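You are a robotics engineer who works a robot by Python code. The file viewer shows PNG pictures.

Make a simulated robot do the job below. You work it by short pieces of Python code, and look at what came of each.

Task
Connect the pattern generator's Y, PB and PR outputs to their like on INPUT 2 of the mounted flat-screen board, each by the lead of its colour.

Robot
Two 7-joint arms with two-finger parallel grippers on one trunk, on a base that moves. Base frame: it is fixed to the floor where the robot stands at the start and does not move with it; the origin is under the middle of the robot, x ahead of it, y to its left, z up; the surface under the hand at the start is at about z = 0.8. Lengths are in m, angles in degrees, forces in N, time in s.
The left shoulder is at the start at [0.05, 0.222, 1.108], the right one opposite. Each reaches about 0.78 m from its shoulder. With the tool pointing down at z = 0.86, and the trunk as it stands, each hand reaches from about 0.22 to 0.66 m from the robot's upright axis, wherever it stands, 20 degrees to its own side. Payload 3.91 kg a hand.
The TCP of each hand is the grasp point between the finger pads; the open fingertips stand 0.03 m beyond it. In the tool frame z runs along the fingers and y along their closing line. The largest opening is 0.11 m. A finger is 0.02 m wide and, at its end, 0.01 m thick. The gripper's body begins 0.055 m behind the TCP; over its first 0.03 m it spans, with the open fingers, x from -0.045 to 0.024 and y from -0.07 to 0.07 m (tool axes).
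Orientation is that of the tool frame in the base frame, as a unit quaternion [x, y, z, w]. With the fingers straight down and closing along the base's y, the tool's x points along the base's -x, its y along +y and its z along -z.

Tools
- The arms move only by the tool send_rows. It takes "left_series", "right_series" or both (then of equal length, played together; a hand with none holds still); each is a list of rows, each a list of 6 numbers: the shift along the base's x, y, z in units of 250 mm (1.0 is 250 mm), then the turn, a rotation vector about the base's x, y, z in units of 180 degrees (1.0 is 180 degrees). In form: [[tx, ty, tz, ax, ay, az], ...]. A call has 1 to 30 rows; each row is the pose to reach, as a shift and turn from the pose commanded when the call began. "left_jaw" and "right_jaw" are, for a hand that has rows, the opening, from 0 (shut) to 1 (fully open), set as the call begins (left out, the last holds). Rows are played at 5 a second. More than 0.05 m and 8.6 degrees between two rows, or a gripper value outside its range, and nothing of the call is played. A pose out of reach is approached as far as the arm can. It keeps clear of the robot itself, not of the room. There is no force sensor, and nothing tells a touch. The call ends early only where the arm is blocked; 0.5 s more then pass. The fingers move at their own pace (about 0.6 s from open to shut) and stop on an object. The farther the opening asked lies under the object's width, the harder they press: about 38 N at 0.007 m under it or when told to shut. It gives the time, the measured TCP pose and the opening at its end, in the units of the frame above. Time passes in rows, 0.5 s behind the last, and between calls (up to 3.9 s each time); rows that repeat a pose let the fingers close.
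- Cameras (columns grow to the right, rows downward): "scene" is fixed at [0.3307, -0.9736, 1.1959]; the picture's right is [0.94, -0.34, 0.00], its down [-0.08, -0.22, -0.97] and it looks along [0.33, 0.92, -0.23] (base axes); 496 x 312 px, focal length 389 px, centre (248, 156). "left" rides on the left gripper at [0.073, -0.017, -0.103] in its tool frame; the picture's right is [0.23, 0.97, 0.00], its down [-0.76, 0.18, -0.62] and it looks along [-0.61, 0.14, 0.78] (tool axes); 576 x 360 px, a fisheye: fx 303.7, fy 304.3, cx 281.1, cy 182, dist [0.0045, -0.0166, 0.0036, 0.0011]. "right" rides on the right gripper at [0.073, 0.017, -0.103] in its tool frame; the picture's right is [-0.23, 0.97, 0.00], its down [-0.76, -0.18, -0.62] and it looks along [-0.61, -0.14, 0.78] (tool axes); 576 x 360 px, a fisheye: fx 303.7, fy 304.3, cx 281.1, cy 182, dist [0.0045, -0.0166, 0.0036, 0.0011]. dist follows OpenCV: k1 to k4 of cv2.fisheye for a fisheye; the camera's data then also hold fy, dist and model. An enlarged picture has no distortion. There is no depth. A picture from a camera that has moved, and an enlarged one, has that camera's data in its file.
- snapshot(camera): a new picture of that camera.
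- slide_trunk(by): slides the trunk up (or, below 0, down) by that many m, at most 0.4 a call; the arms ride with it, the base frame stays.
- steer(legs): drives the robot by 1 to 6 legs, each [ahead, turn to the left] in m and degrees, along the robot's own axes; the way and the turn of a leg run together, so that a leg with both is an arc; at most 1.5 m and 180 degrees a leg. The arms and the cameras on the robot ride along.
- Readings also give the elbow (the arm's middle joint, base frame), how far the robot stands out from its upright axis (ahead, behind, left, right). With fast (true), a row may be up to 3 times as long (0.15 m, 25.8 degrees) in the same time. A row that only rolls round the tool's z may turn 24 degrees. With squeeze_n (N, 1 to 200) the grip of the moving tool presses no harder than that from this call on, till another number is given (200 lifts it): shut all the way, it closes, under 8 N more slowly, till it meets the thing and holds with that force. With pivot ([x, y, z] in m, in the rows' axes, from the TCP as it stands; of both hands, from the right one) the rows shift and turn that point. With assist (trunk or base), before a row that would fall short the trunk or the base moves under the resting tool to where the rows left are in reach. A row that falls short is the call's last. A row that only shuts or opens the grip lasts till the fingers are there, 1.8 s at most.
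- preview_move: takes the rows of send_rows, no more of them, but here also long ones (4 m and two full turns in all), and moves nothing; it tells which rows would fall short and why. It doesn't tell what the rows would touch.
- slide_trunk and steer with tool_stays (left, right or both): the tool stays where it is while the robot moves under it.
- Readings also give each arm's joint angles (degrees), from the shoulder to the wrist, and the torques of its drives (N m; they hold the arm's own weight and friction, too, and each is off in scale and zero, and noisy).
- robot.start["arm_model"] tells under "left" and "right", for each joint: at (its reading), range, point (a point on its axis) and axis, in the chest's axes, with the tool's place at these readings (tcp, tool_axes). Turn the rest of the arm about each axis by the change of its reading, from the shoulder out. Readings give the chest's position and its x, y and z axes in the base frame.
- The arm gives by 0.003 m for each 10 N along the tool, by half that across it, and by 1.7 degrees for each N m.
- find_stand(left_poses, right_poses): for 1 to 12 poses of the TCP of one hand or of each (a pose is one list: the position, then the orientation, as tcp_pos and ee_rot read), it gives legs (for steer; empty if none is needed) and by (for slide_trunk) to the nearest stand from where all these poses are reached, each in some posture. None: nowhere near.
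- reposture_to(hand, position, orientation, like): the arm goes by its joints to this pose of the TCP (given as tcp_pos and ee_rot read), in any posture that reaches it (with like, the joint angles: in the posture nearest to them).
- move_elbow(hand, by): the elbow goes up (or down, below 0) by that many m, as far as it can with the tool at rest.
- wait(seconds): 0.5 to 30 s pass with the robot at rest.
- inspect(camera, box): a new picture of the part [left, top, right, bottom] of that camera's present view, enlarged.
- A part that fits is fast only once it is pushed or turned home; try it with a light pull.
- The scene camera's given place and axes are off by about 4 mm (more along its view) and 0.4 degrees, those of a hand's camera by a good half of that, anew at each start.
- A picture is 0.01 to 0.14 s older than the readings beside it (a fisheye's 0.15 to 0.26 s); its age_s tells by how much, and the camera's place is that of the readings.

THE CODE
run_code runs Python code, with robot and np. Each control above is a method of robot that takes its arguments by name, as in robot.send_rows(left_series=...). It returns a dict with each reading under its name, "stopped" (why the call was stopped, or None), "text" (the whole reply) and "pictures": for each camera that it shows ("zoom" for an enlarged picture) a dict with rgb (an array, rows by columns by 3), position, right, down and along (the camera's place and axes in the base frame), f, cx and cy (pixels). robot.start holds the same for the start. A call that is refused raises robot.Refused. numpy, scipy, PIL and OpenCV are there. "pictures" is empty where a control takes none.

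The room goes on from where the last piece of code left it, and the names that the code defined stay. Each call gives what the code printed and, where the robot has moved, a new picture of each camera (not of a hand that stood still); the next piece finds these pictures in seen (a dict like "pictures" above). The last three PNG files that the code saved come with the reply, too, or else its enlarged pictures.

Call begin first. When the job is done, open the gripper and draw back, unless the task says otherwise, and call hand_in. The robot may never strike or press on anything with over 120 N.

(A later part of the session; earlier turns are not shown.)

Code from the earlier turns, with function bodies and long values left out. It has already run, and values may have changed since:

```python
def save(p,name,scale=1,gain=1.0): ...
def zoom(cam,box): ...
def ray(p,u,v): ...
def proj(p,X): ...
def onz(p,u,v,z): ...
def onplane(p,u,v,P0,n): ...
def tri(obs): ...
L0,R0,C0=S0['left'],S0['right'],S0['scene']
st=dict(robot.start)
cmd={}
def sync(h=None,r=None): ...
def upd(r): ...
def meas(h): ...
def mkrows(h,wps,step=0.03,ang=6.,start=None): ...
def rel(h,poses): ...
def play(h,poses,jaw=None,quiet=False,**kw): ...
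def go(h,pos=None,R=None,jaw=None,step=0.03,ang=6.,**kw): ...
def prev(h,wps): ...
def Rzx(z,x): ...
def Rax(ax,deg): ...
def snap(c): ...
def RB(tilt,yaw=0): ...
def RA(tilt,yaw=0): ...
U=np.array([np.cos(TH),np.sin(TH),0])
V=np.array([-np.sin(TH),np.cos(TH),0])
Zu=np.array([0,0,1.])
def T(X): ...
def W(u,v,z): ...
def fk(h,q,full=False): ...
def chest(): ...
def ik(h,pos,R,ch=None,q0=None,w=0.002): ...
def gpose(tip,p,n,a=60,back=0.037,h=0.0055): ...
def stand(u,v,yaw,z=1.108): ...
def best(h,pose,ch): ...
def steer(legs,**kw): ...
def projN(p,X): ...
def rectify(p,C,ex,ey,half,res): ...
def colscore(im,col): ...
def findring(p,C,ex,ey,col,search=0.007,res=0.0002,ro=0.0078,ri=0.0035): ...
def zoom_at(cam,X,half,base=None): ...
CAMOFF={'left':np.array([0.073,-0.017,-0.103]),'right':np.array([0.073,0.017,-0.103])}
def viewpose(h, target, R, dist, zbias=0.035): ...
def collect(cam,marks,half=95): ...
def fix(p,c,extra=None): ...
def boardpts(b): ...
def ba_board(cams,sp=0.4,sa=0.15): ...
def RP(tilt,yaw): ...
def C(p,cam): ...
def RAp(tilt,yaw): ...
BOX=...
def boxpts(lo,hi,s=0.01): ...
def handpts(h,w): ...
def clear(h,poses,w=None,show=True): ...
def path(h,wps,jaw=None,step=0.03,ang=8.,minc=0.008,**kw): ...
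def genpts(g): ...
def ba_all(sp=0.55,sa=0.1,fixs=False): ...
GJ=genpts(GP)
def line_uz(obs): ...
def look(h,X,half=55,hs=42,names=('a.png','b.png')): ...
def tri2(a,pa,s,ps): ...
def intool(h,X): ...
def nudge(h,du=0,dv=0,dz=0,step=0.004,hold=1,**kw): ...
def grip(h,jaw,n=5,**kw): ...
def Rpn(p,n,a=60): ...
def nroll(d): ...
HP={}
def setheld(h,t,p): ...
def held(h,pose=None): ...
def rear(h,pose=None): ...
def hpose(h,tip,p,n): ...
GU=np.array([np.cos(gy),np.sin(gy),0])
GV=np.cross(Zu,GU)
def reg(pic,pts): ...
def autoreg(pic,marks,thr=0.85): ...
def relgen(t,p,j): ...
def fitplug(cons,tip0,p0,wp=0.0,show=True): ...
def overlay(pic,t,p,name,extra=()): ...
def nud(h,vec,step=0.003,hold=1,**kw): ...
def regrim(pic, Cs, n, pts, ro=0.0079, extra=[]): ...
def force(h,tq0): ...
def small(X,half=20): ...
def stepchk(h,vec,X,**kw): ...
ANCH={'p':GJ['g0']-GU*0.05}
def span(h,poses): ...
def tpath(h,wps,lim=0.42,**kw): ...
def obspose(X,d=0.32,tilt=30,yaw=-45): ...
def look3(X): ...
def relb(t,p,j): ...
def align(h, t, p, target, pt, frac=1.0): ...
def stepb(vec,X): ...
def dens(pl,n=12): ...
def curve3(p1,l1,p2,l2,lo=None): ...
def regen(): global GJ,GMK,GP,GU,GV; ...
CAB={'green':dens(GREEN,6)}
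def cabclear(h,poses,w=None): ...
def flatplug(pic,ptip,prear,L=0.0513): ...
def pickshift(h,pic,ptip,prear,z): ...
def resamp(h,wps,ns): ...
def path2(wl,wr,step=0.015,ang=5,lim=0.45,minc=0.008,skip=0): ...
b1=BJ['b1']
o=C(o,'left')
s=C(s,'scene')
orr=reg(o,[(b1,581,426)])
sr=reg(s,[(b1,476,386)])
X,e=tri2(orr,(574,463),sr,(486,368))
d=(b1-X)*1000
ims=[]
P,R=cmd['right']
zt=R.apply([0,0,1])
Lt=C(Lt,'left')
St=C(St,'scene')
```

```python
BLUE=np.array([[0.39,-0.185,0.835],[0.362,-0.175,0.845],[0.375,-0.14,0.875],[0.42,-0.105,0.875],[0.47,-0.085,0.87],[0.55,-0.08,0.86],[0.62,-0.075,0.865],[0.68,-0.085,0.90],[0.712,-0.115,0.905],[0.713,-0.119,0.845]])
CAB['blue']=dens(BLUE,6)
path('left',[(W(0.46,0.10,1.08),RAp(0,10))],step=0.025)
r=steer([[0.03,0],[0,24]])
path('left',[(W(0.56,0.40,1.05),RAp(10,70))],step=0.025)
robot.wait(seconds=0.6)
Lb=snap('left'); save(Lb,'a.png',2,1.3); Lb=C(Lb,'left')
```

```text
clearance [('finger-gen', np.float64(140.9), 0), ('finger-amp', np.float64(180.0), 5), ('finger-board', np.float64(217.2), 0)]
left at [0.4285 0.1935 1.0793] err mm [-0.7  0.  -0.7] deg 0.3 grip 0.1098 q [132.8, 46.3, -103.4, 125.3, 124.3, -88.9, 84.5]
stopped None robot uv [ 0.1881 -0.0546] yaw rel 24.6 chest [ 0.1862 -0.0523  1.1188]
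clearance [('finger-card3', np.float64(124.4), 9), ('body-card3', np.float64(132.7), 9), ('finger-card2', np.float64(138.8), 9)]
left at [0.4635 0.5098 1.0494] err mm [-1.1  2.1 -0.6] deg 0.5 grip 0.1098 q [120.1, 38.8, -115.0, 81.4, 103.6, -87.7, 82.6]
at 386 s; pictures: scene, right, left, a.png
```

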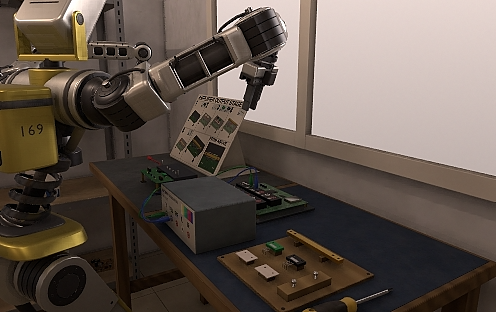

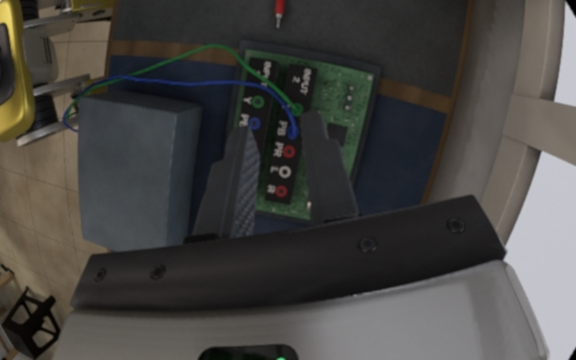

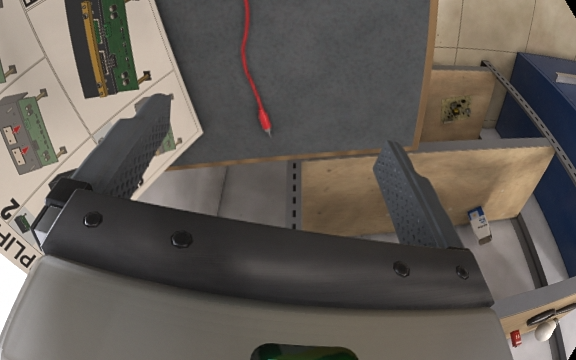

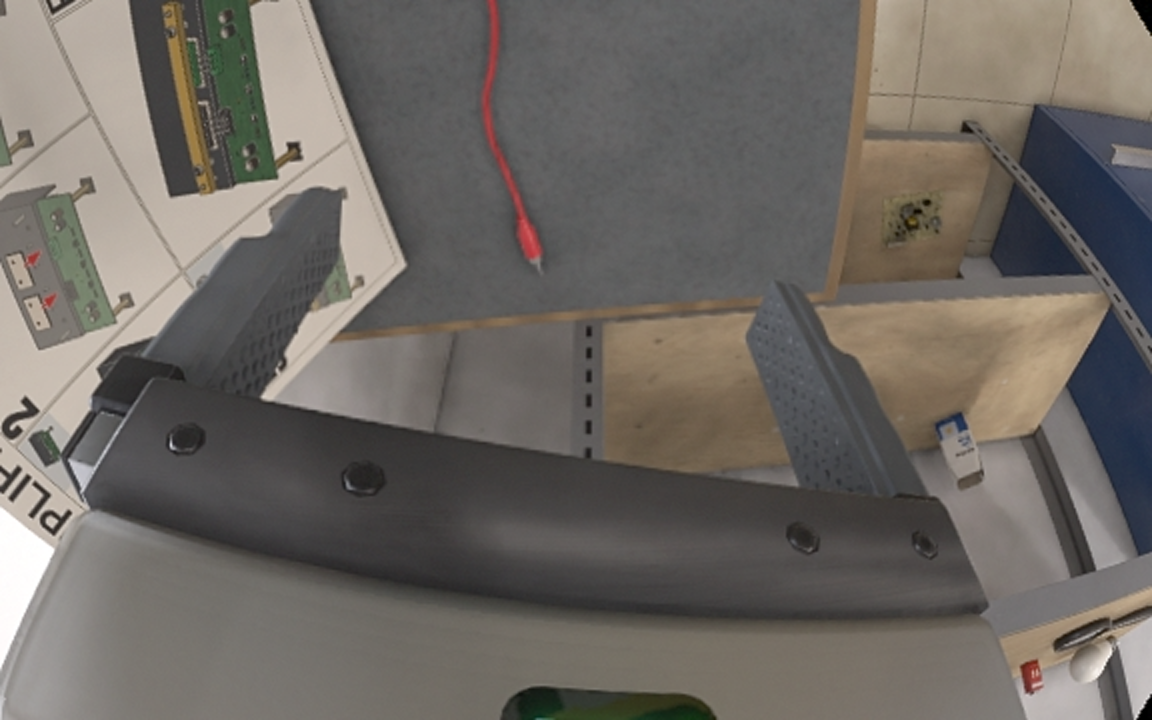

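```python
Sc0=C(C0,'scene')
print('card top',T(onplane(Sc0,503/2,204/2,W(0,0.143,0),V)),'card foot',T(onplane(Sc0,430/2,352/2,W(0,0.143,0),V)))
print('sink corner',T(onplane(St,452/2,147/2,W(0,0.087,0),V)),'post',T(onplane(St,339/2,117/2,W(0,0.10,0),V)))
tB=onz(Lb,541/2,273/2,0.8055); rB=onz(Lb,521/2,212/2,0.8055); pB=(tB-rB)/np.linalg.norm(tB-rB); print(T(tB),T(rB),T(pB))
for k in('card1','card2','card3'): BOX.pop(k,None)
for i in range(8):
    z0=0.8+0.035*i; BOX['card%d'%i]=([0.703+0.035*i*0.55,0.14,0.8],[0.91,0.57,z0+0.035])
gB=gpose(tB,pB,Zu,back=0.0355,h=0.005); clear('left',[gB],0.033)
tA=W(0.6662,0.010,0.8052); pA=W(0.6662-0.6609,0.010-0.0628,0); pA/=np.linalg.norm(pA)
gA=gpose(tA,pA,Zu,back=0.0355,h=0.005); clear('right',[gA],0.033); cabclear('right',[gA],0.033)
print(T(gA[0]+gA[1].apply(CAMOFF['right'])))
```

```text
card top [0.8594 0.143  1.0647] card foot [0.7115 0.143  0.8154]
sink corner [0.6205 0.087  0.8459] post [0.5604 0.1    0.8684]
[0.6078 0.5839 0.8055] [0.6128 0.5304 0.8055] [-0.0938  0.9956  0.    ]
clearance [('finger-table', np.float64(0.8), 0), ('body-card1', np.float64(36.3), 0), ('body-card0', np.float64(36.4), 0)]
clearance [('finger-table', np.float64(0.5), 0), ('body-amp', np.float64(1.8), 0), ('finger-amp', np.float64(2.3), 0)]
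cables [('green-body', 69), ('green-finger', 85), ('green-wrist', 100)]
[0.6675 0.1675 0.8839]
at 386 s; pictures: none, as the robot has not moved
```

```python
BOX['amp']=([0.478,0.083,0.8],[0.55,0.265,0.855]); BOX['sink']=([0.545,0.083,0.8],[0.623,0.265,0.848]); BOX['posts']=([0.553,0.09,0.8],[0.568,0.26,0.871])
clear('right',[gA],0.033)
ok=path('left',[(gB[0]+Zu*0.10-U*0.01,gB[1]),(gB[0]+Zu*0.03,gB[1])],jaw=0.3,step=0.02)
ok2=path('right',[(W(0.66,0.0,1.04),gA[1]),(gA[0]+Zu*0.10,gA[1]),(gA[0]+Zu*0.03,gA[1])],jaw=0.3,step=0.02)
upd(robot.wait(seconds=0.6))
aL=zoom_at('left',tB-pB*0.025,70); aR=zoom_at('right',tA-pA*0.025,70); save(aL,'a.png',2,1.3); save(aR,'b.png',2,1.3); aL=C(aL,'left'); aR=C(aR,'right')
```

```text
clearance [('finger-table', np.float64(0.5), 0), ('finger-sink', np.float64(11.5), 0), ('body-sink', np.float64(18.8), 0)]
clearance [('finger-table', np.float64(30.8), 13), ('body-card1', np.float64(45.3), 13), ('body-card2', np.float64(55.1), 13)]
left at [0.484  0.6574 0.8607] err mm [-1.6 -0.1 -0.8] deg 0.1 grip 0.0332 q [91.8, 23.0, -123.6, 42.1, 84.8, -70.2, 95.8]
clearance [('finger-board', np.float64(25.4), 17), ('finger-sink', np.float64(26.4), 17), ('body-card2', np.float64(29.4), 17)]
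right at [0.6382 0.1891 0.8602] err mm [ 1.4  1.  -1. ] deg 0.2 grip 0.033 q [99.6, 1.2, -127.4, 66.3, -71.4, 90.4, -14.3]
at 394 s; pictures: scene, right, left, a.png, b.png
```

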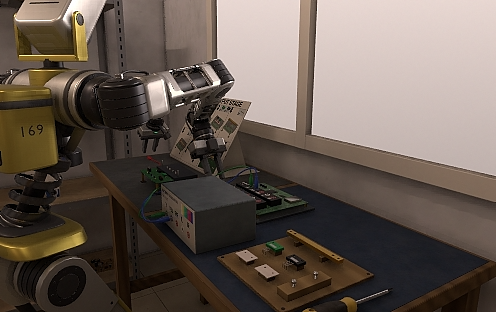

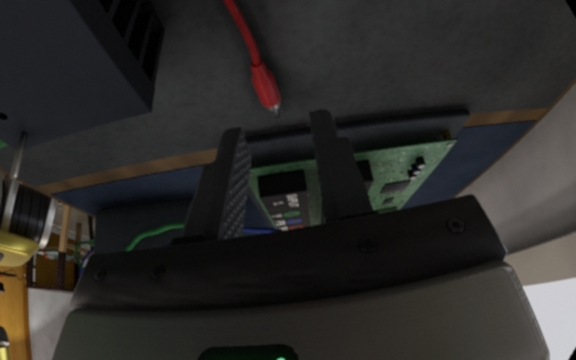

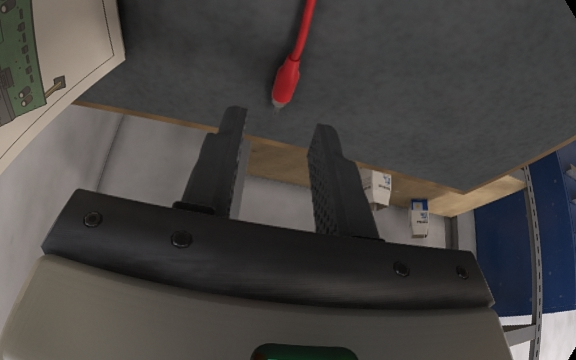

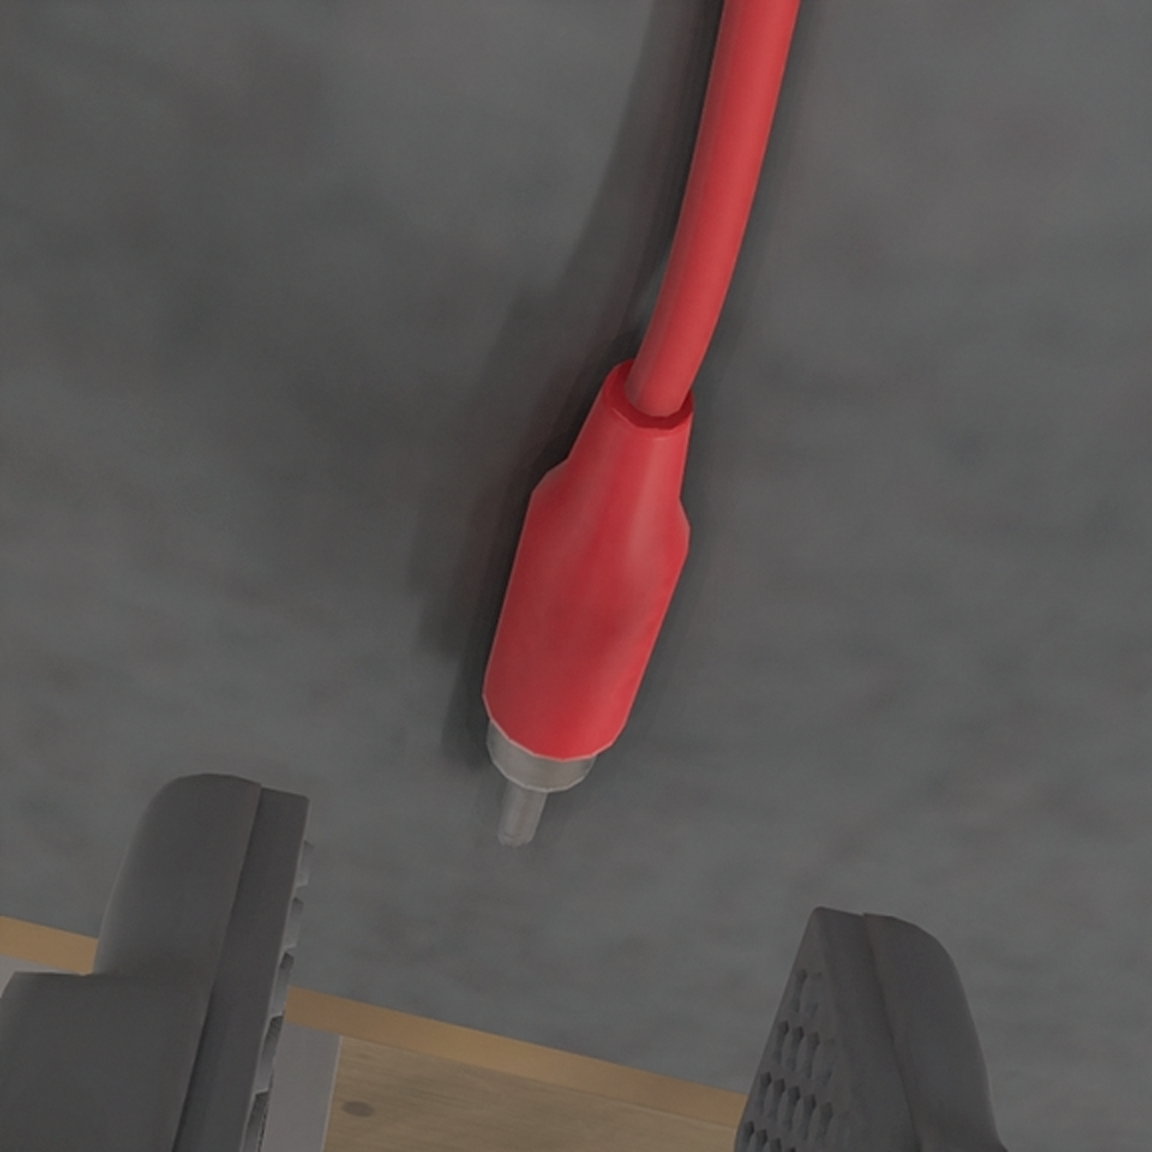

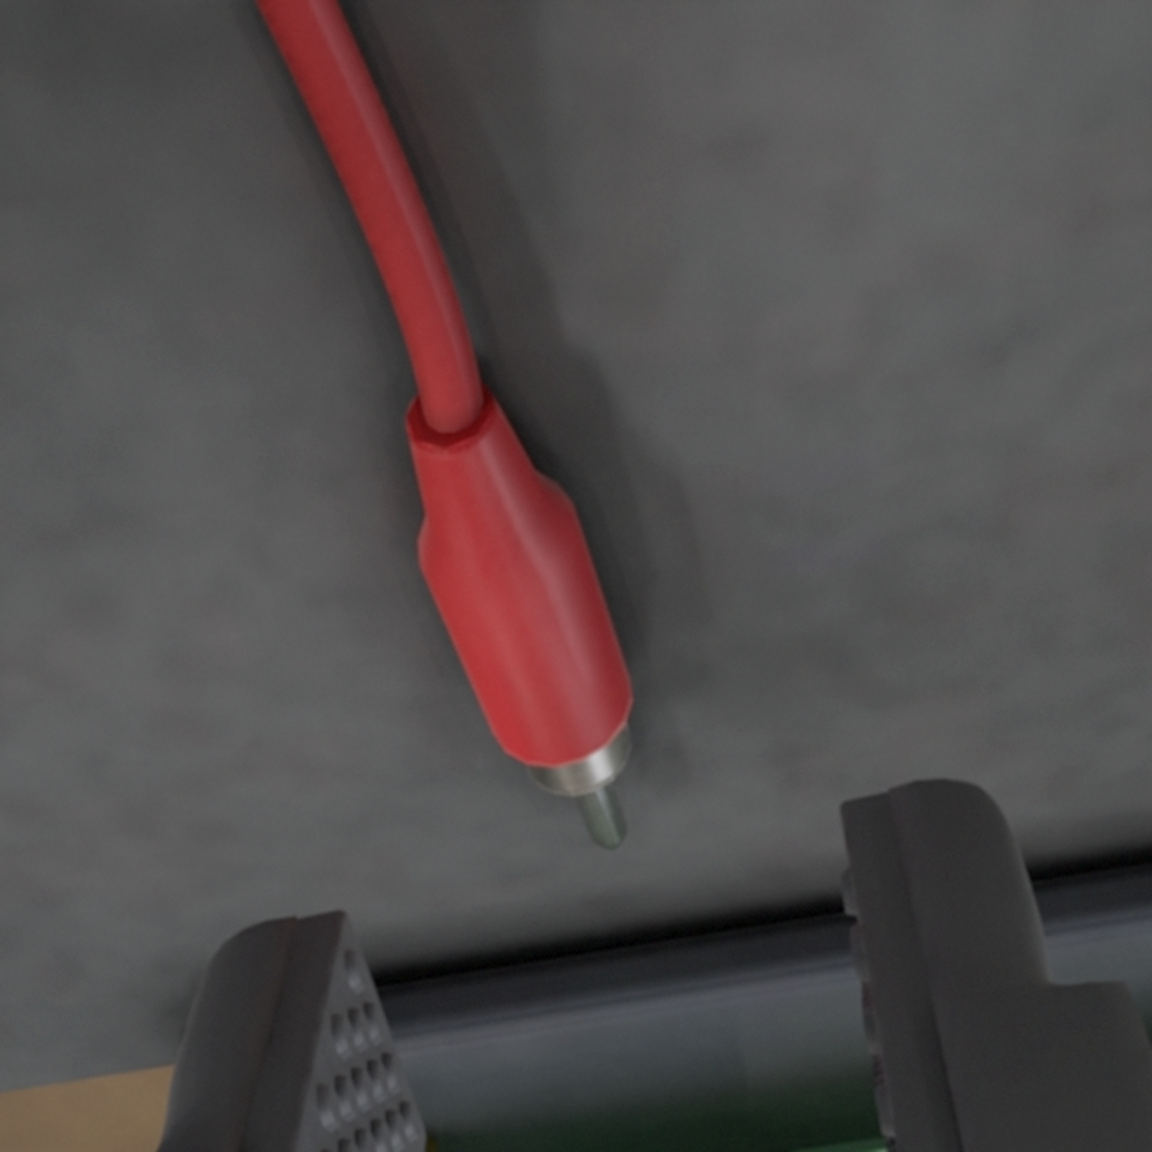

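```python
zL=flatplug(aL,(515,837),(650,396)); zR=flatplug(aR,(609,838),(452,418)); print(zL,zR)
tB,pB,gB=pickshift('left',aL,(515,837),(650,396),0.8052)
tA,pA,gA=pickshift('right',aR,(609,838),(452,418),0.8052)
for h,g in(('left',gB),('right',gA)):
    play(h,mkrows(h,[(g[0]+Zu*0.015,g[1]),(g[0]+Zu*0.002,g[1])],0.006)+[(g[0]+Zu*0.002,g[1])]*3)
aL=zoom_at('left',tB-pB*0.025,60); aR=zoom_at('right',tA-pA*0.025,60); save(aL,'a.png',2,1.3); save(aR,'b.png',2,1.3); aL=C(aL,'left'); aR=C(aR,'right')
```

```text
0.8063 0.8039000000000001
tip [0.6059 0.5874 0.8052] dir [-0.1046  0.9945  0.    ] len 0.05180045617872385 shift [  0.2923   3.061  -29.9192] turn [0.0296 0.1789 0.6958] cmd shift [ -1.4564   3.5917 -30.6   ]
tip [0.6638 0.01   0.8052] dir [ 0.0972 -0.9953  0.    ] len 0.05070651896529061 shift [ -3.9357  -0.5405 -29.6192] turn [-0.1004 -0.2377 -0.2182] cmd shift [ -2.3099  -0.0111 -30.3   ]
left at [0.4819 0.6599 0.8325] err mm [-1.5 -0.9 -0.4] deg 0.1 grip 0.0332 q [87.2, 21.1, -122.6, 36.6, 84.3, -67.8, 94.8]
right at [0.6358 0.1883 0.8324] err mm [ 1.2  0.6 -0.5] deg 0.3 grip 0.033 q [96.2, 0.3, -128.5, 64.8, -72.9, 88.1, -13.7]
at 398 s; pictures: scene, right, left, a.png, b.png
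```

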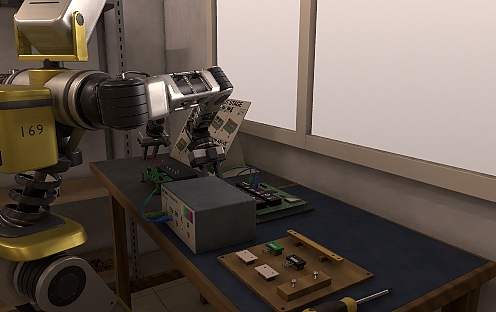

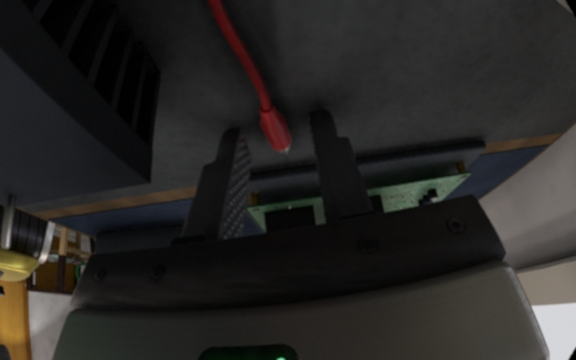

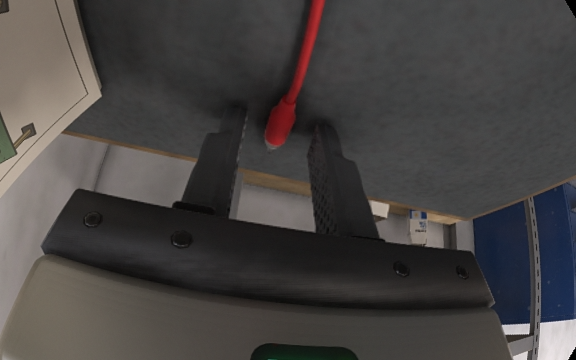

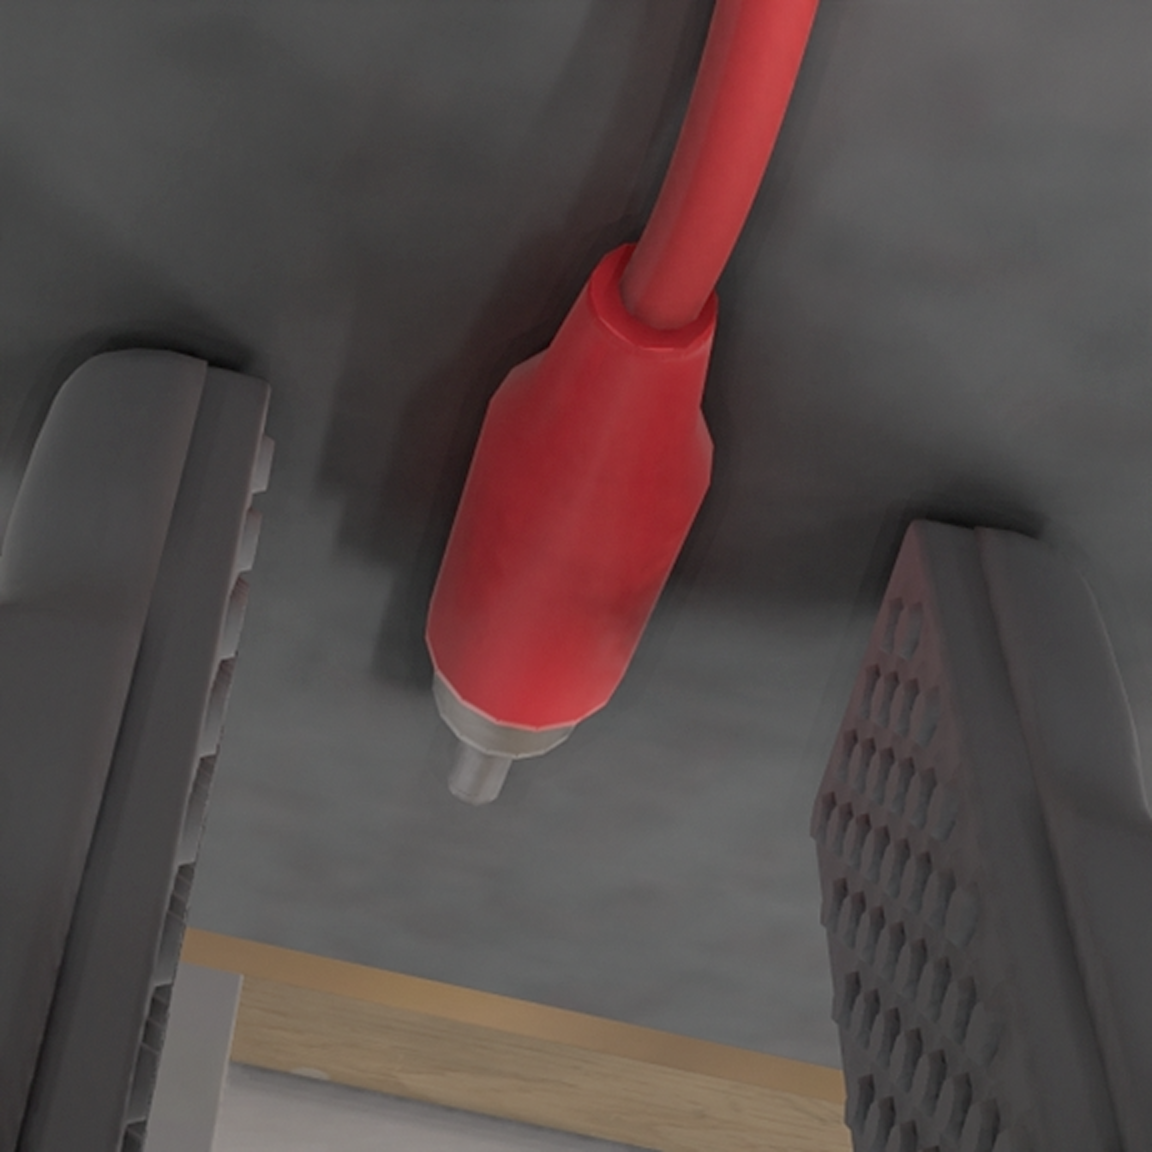

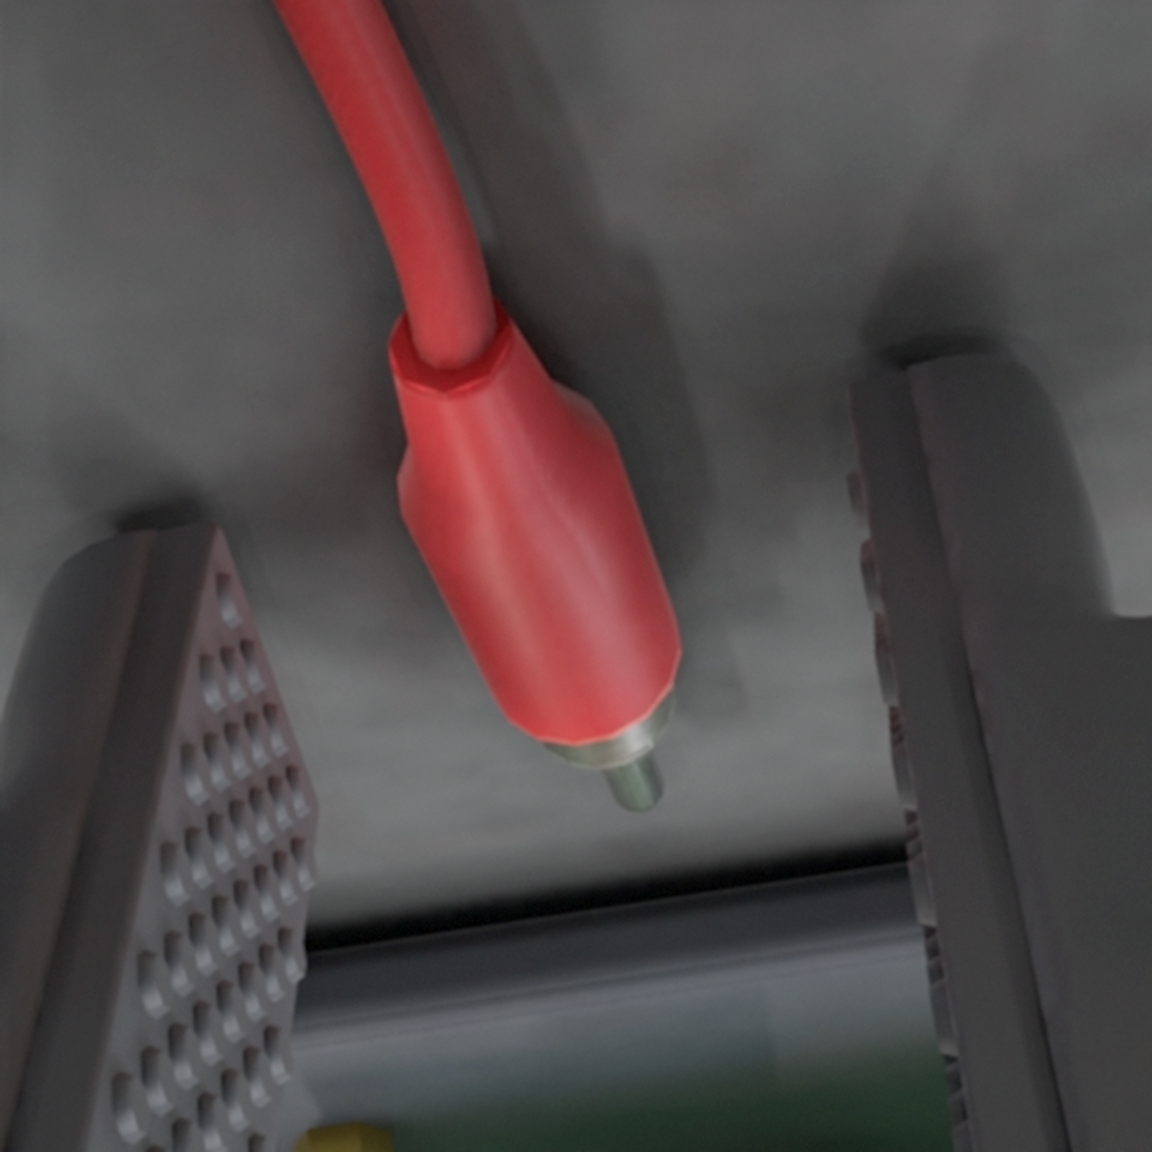

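```python
nudge('left',0,0,-2.0,hold=2); nudge('right',-0.5,0,-1.5,hold=2)
for h in('left','right'): grip(h,0.16,3); grip(h,0.0,5)
setheld('left',tB,pB); setheld('right',tA,pA)
aL=zoom_at('left',tB-pB*0.025,60); aR=zoom_at('right',tA-pA*0.025,60); save(np.hstack([aL['rgb'],aR['rgb']]),'a.png',1.3,1.3)
```

```text
left at [0.4832 0.6606 0.8311] err mm [-0.2 -0.2  0.2] deg 0.1 grip 0.033 q [87.0, 21.1, -122.6, 36.4, 84.3, -67.7, 94.8]
right at [0.6348 0.1871 0.8314] err mm [ 0.7 -0.4  0. ] deg 0.1 grip 0.033 q [95.7, 0.6, -127.6, 64.9, -73.8, 88.6, -13.4]
left at [0.4808 0.6601 0.8305] err mm [-2.6 -0.7 -0.4] deg 0.1 grip 0.0181 q [87.7, 21.0, -124.4, 37.0, 85.7, -67.2, 95.1]
left at [0.4812 0.6604 0.8305] err mm [-2.2 -0.4 -0.4] deg 0.1 grip 0.0101 q [87.6, 20.9, -124.3, 36.6, 85.7, -67.2, 94.8]
right at [0.6346 0.1869 0.8318] err mm [ 0.5 -0.6  0.4] deg 0.3 grip 0.018 q [95.8, 0.7, -127.6, 65.0, -73.8, 88.6, -13.4]
right at [0.6345 0.1866 0.8319] err mm [ 0.4 -0.9  0.5] deg 0.3 grip 0.0099 q [95.9, 0.7, -127.6, 65.2, -73.8, 88.6, -13.3]
left tip in tool [-0.0232 -0.0022  0.0427] dir [-0.8656  0.0007  0.5008] a=59.9 yaw=0.0
right tip in tool [-0.0221  0.0003  0.0435] dir [-0.8667 -0.0041  0.4988] a=60.1 yaw=-0.2
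at 404 s; pictures: scene, right, left, a.png
```

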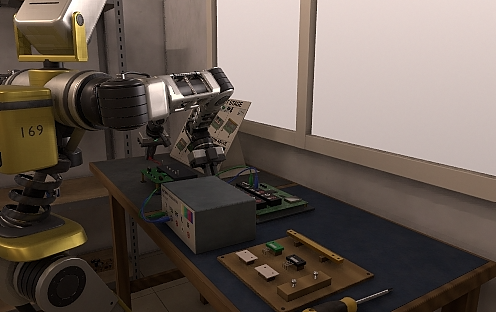

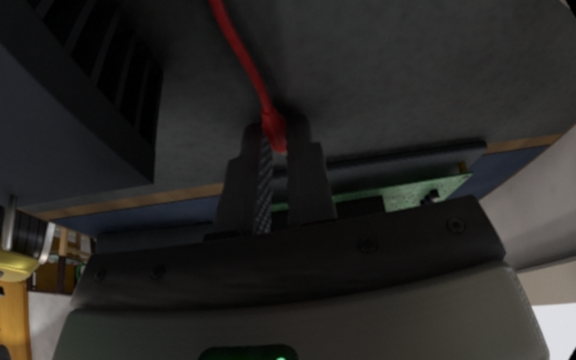

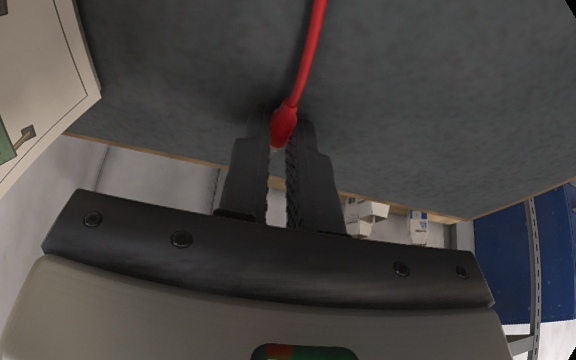

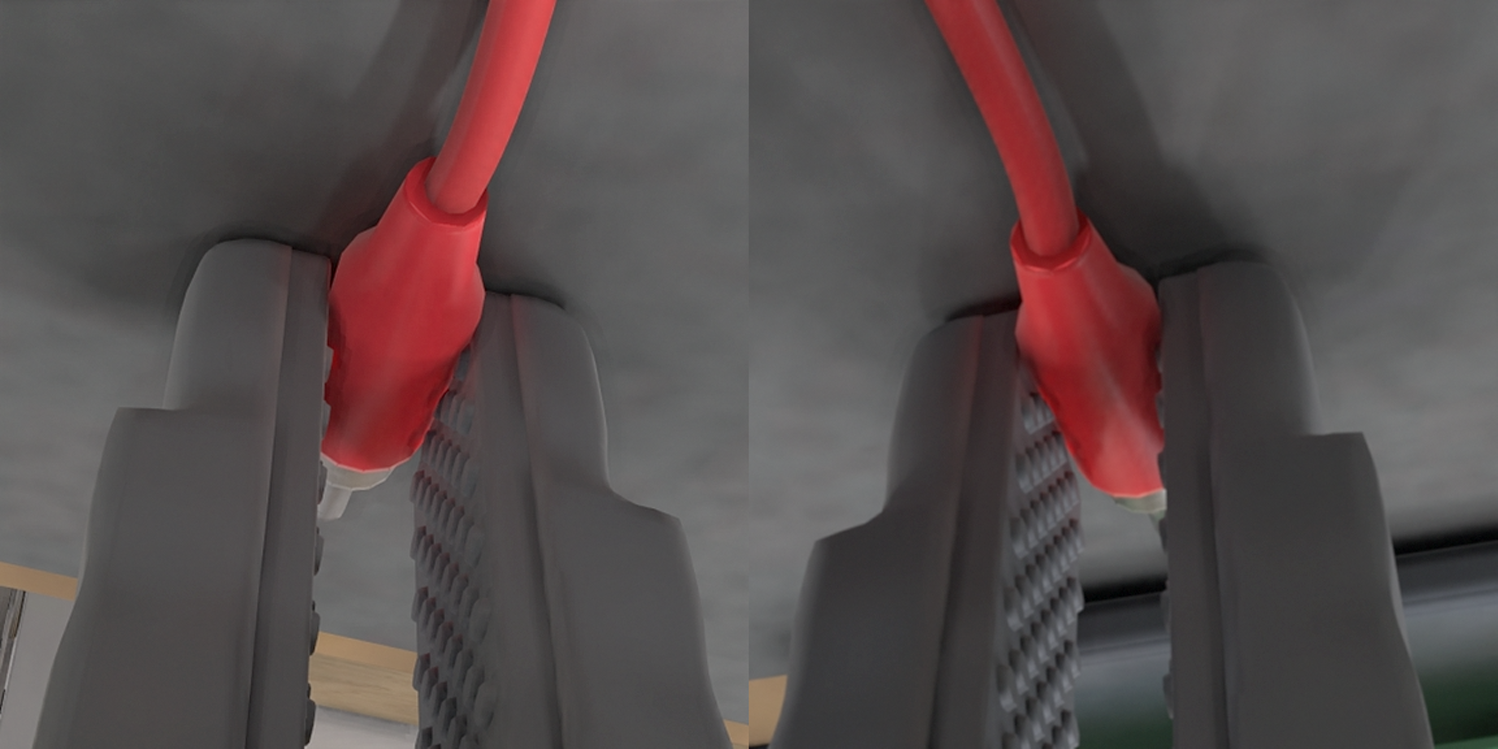

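```python
grip('left',0.17,3)
nud('left',-pB*2.5+U*0.8,hold=2)
grip('left',0.0,5)
aL=zoom_at('left',tB-pB*0.025,60); save(aL,'a.png',2,1.3)
HP['left']=(np.array([-0.0238,-0.0008,0.0415]),np.array([-0.8656,0.003,0.5008]))
```

```text
left at [0.4833 0.6603 0.8314] err mm [-0.1 -0.5  0.5] deg 0.1 grip 0.0188 q [87.6, 20.9, -124.3, 36.8, 85.7, -67.3, 95.0]
left at [0.4833 0.6601 0.8313] err mm [-1.7  1.6  0.4] deg 0.2 grip 0.0193 q [87.7, 20.8, -124.4, 37.0, 85.4, -67.3, 95.4]
left at [0.4844 0.6599 0.8303] err mm [-0.6  1.4 -0.6] deg 0.2 grip 0.01 q [87.6, 20.6, -124.2, 36.6, 85.6, -67.4, 95.1]
at 407 s; pictures: scene, a.png
```

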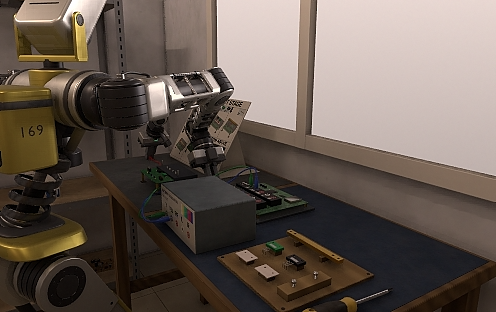

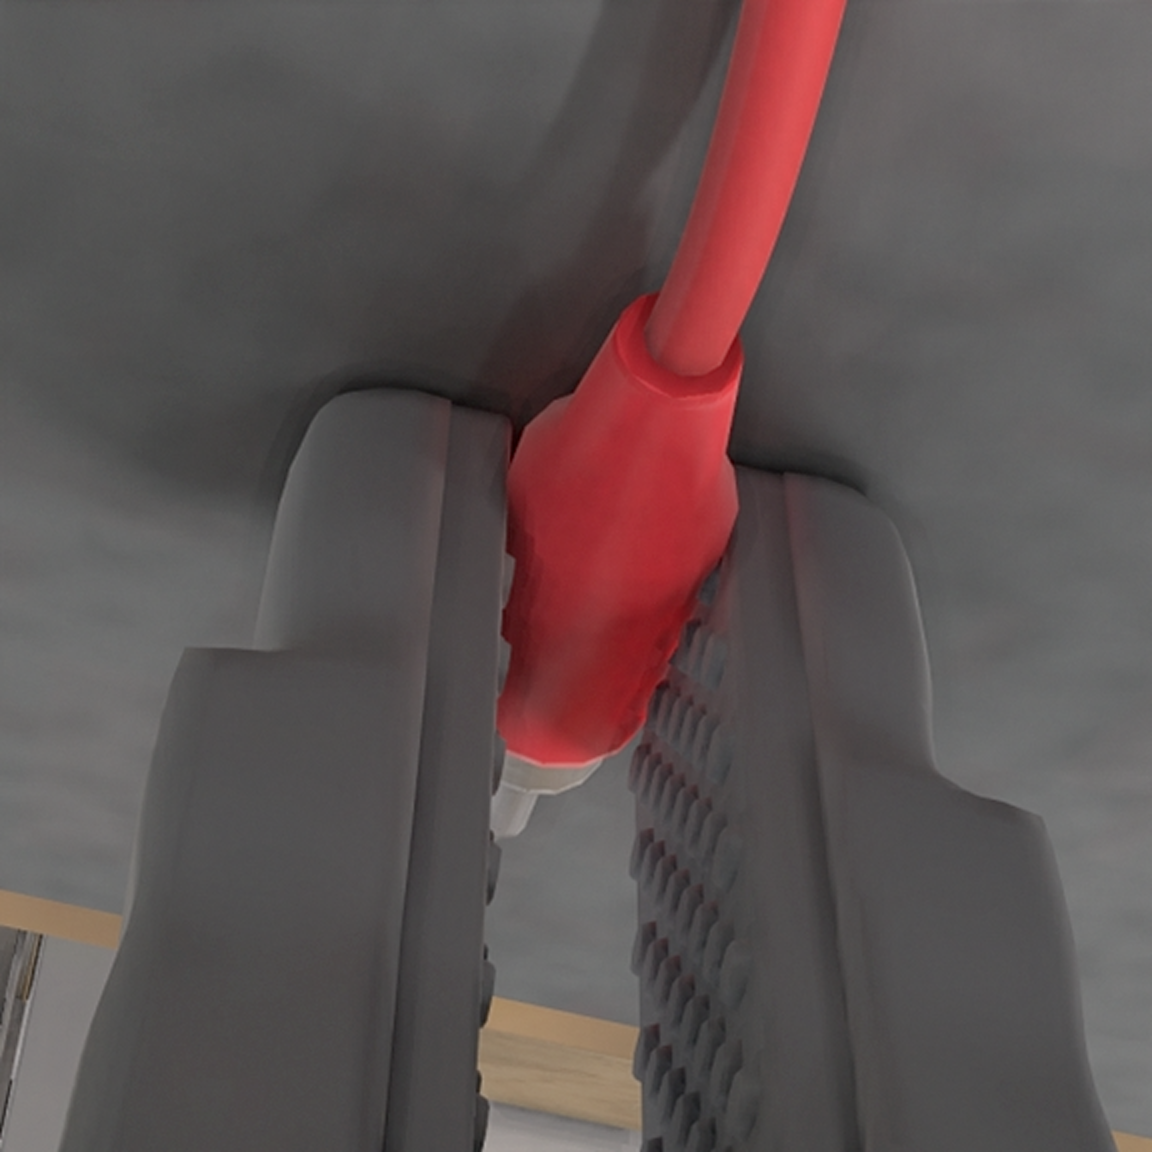

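```python
(Pl,Rl),(Pr,Rr)=cmd['left'],cmd['right']
ok=path2([(Pl+W(0.002,-0.004,0.02),Rl),(Pl+W(0.01,-0.015,0.14),Rl),(Pl+W(-0.02,-0.04,0.24),Rl)],
         [(Pr+W(0.001,0.003,0.02),Rr),(Pr+W(0.0,0.005,0.14),Rr),(Pr+W(-0.03,0.0,0.24),Rr)],step=0.012,skip=2)
save(snap('scene'),'a.png',2,1.3)
```

```text
span start 0.440 max 0.440 end 0.403
clearance [('finger-table', np.float64(31.1), 0), ('body-card1', np.float64(43.3), 0), ('body-card2', np.float64(52.2), 1)]
clearance [('finger-sink', np.float64(27.1), 0), ('body-card2', np.float64(28.8), 0), ('finger-board', np.float64(29.8), 0)]
cables [('green-cam', 416), ('green-wrist', 436), ('blue-cam', 461)]
cables [('green-finger', 73), ('green-body', 75), ('green-wrist', 107)]
ok [2.1 1.7] 0.01 0.0099 [116.5, 28.2, -120.0, 58.3, 88.4, -91.8, 94.8] [123.1, 4.6, -117.7, 72.7, -58.5, 108.9, -15.7]
at 412 s; pictures: scene, right, left, a.png
```

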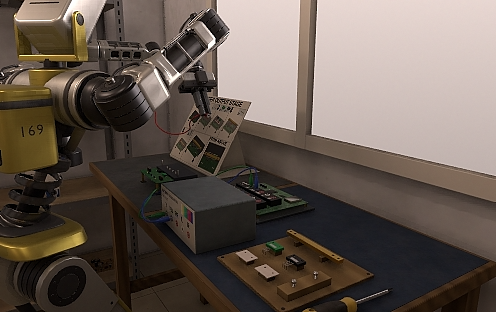

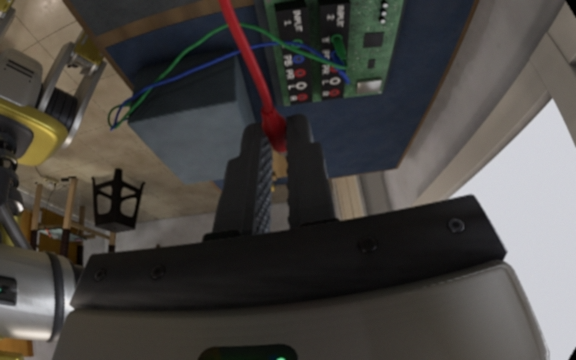

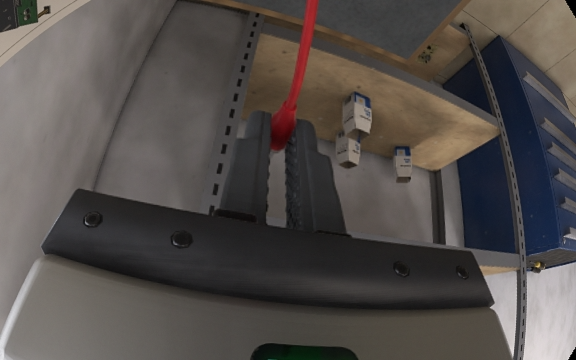

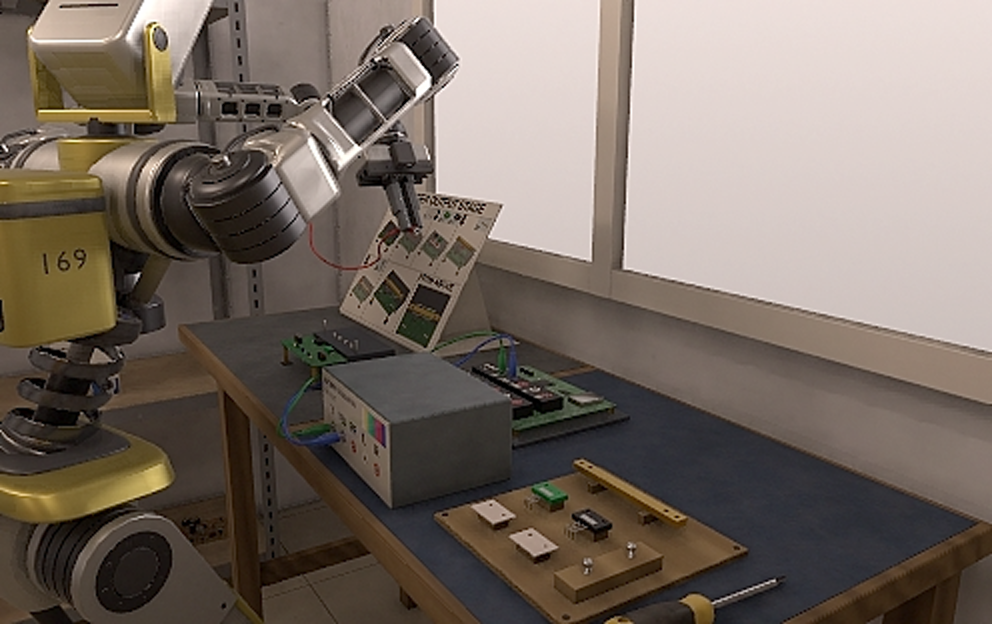

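```python
r=steer([[-0.2,0],[0,-38]])
print(T(cmd['left'][0]),T(cmd['right'][0]))
g2=GJ['g2']
ok=path2([hpose('left',W(0.55,-0.03,1.05),U+0.7*V,Zu),hpose('left',W(0.41,-0.21,1.02),GU,Zu)],
         [(W(0.40,-0.42,1.13),Rpn(-V,nroll(10))),(W(0.37,-0.53,1.17),Rpn(-V,nroll(25)))],step=0.015,lim=0.43)
save(snap('scene'),'a.png',2,1.3)
```

```text
stopped None robot uv [ 0.0079 -0.1366] yaw rel -13.9 chest [ 0.0081 -0.134   1.1186]
[0.669  0.0505 1.0703] [ 0.4199 -0.3289  1.0696]
span start 0.397 max 0.397 end 0.324
clearance [('finger-gen', np.float64(118.8), 24), ('finger-card4', np.float64(149.8), 0), ('finger-card5', np.float64(150.2), 0)]
clearance [('finger-gen', np.float64(142.7), 0), ('finger-jig', np.float64(199.5), 0), ('cam-gen', np.float64(199.8), 0)]
cables [('green-finger', 129), ('blue-finger', 147), ('green-body', 195)]
cables [('green-cam', 236), ('green-finger', 248), ('green-body', 254)]
ok [2.1 2.1] 0.0095 0.0099 [125.1, 13.4, -101.5, 119.1, 91.4, -84.6, 115.6] [146.4, 50.2, -118.8, 110.8, -91.2, 95.8, -47.9]
at 422 s; pictures: scene, right, left, a.png
```

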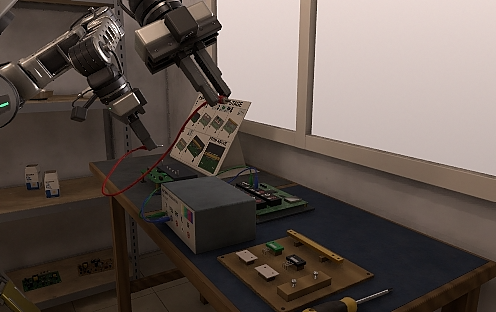

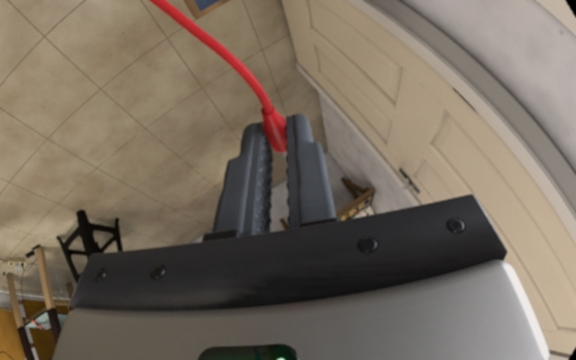

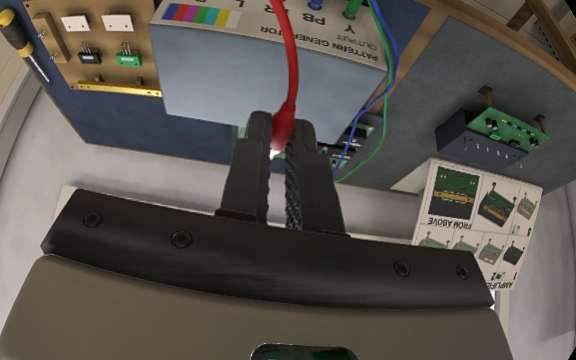

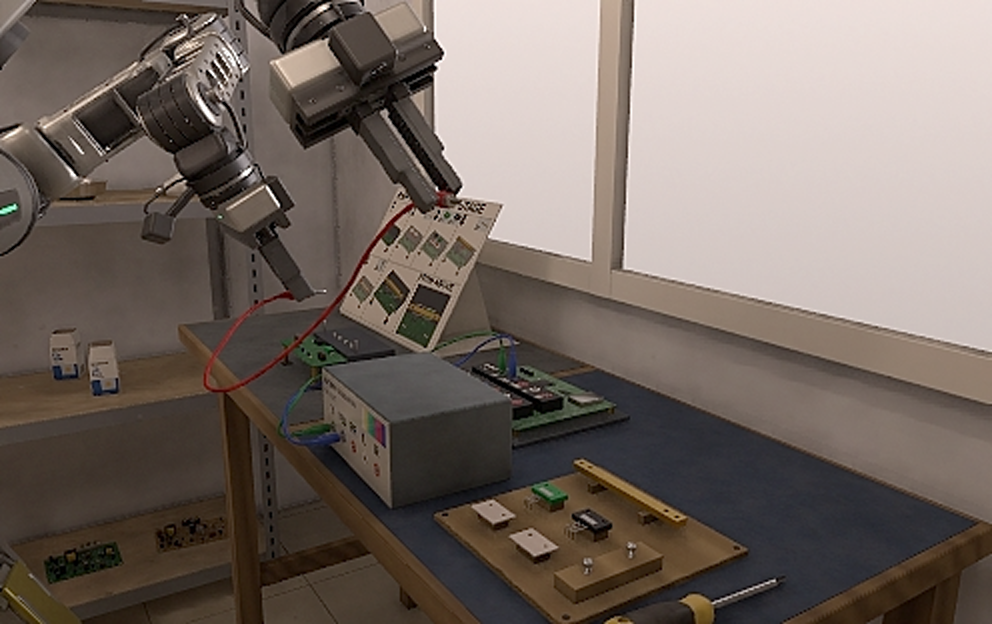

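```python
ok=path2([hpose('left',g2-GU*0.02+Zu*0.08-GV*0.01,GU,Zu),hpose('left',g2-GU*0.012,GU,Zu)],
         [(W(0.37,-0.52,1.13),Rpn(-V,nroll(22))),(W(0.37,-0.505,1.10),Rpn(-V,nroll(20)))],step=0.012,lim=0.43)
upd(robot.wait(seconds=0.6))
if ok: a,s=look('left',g2-GU*0.02,85,42)
```

```text
span start 0.324 max 0.356 end 0.356
clearance [('finger-gen', np.float64(26.9), 15), ('finger-table', np.float64(28.3), 15), ('body-gen', np.float64(46.5), 15)]
clearance [('finger-jig', np.float64(229.7), 15), ('cam-gen', np.float64(237.3), 15), ('finger-gen', np.float64(255.2), 15)]
cables [('blue-finger', 22), ('green-finger', 45), ('green-body', 50)]
cables [('green-cam', 336), ('blue-cam', 344), ('green-wrist', 386)]
ok [0.8 2.5] 0.0094 0.0099 [105.3, 2.1, -122.3, 115.7, 64.8, -73.8, 132.8] [139.1, 47.7, -120.5, 116.9, -93.0, 93.5, -39.1]
at 427 s; pictures: scene, right, left, a.png, b.png
```

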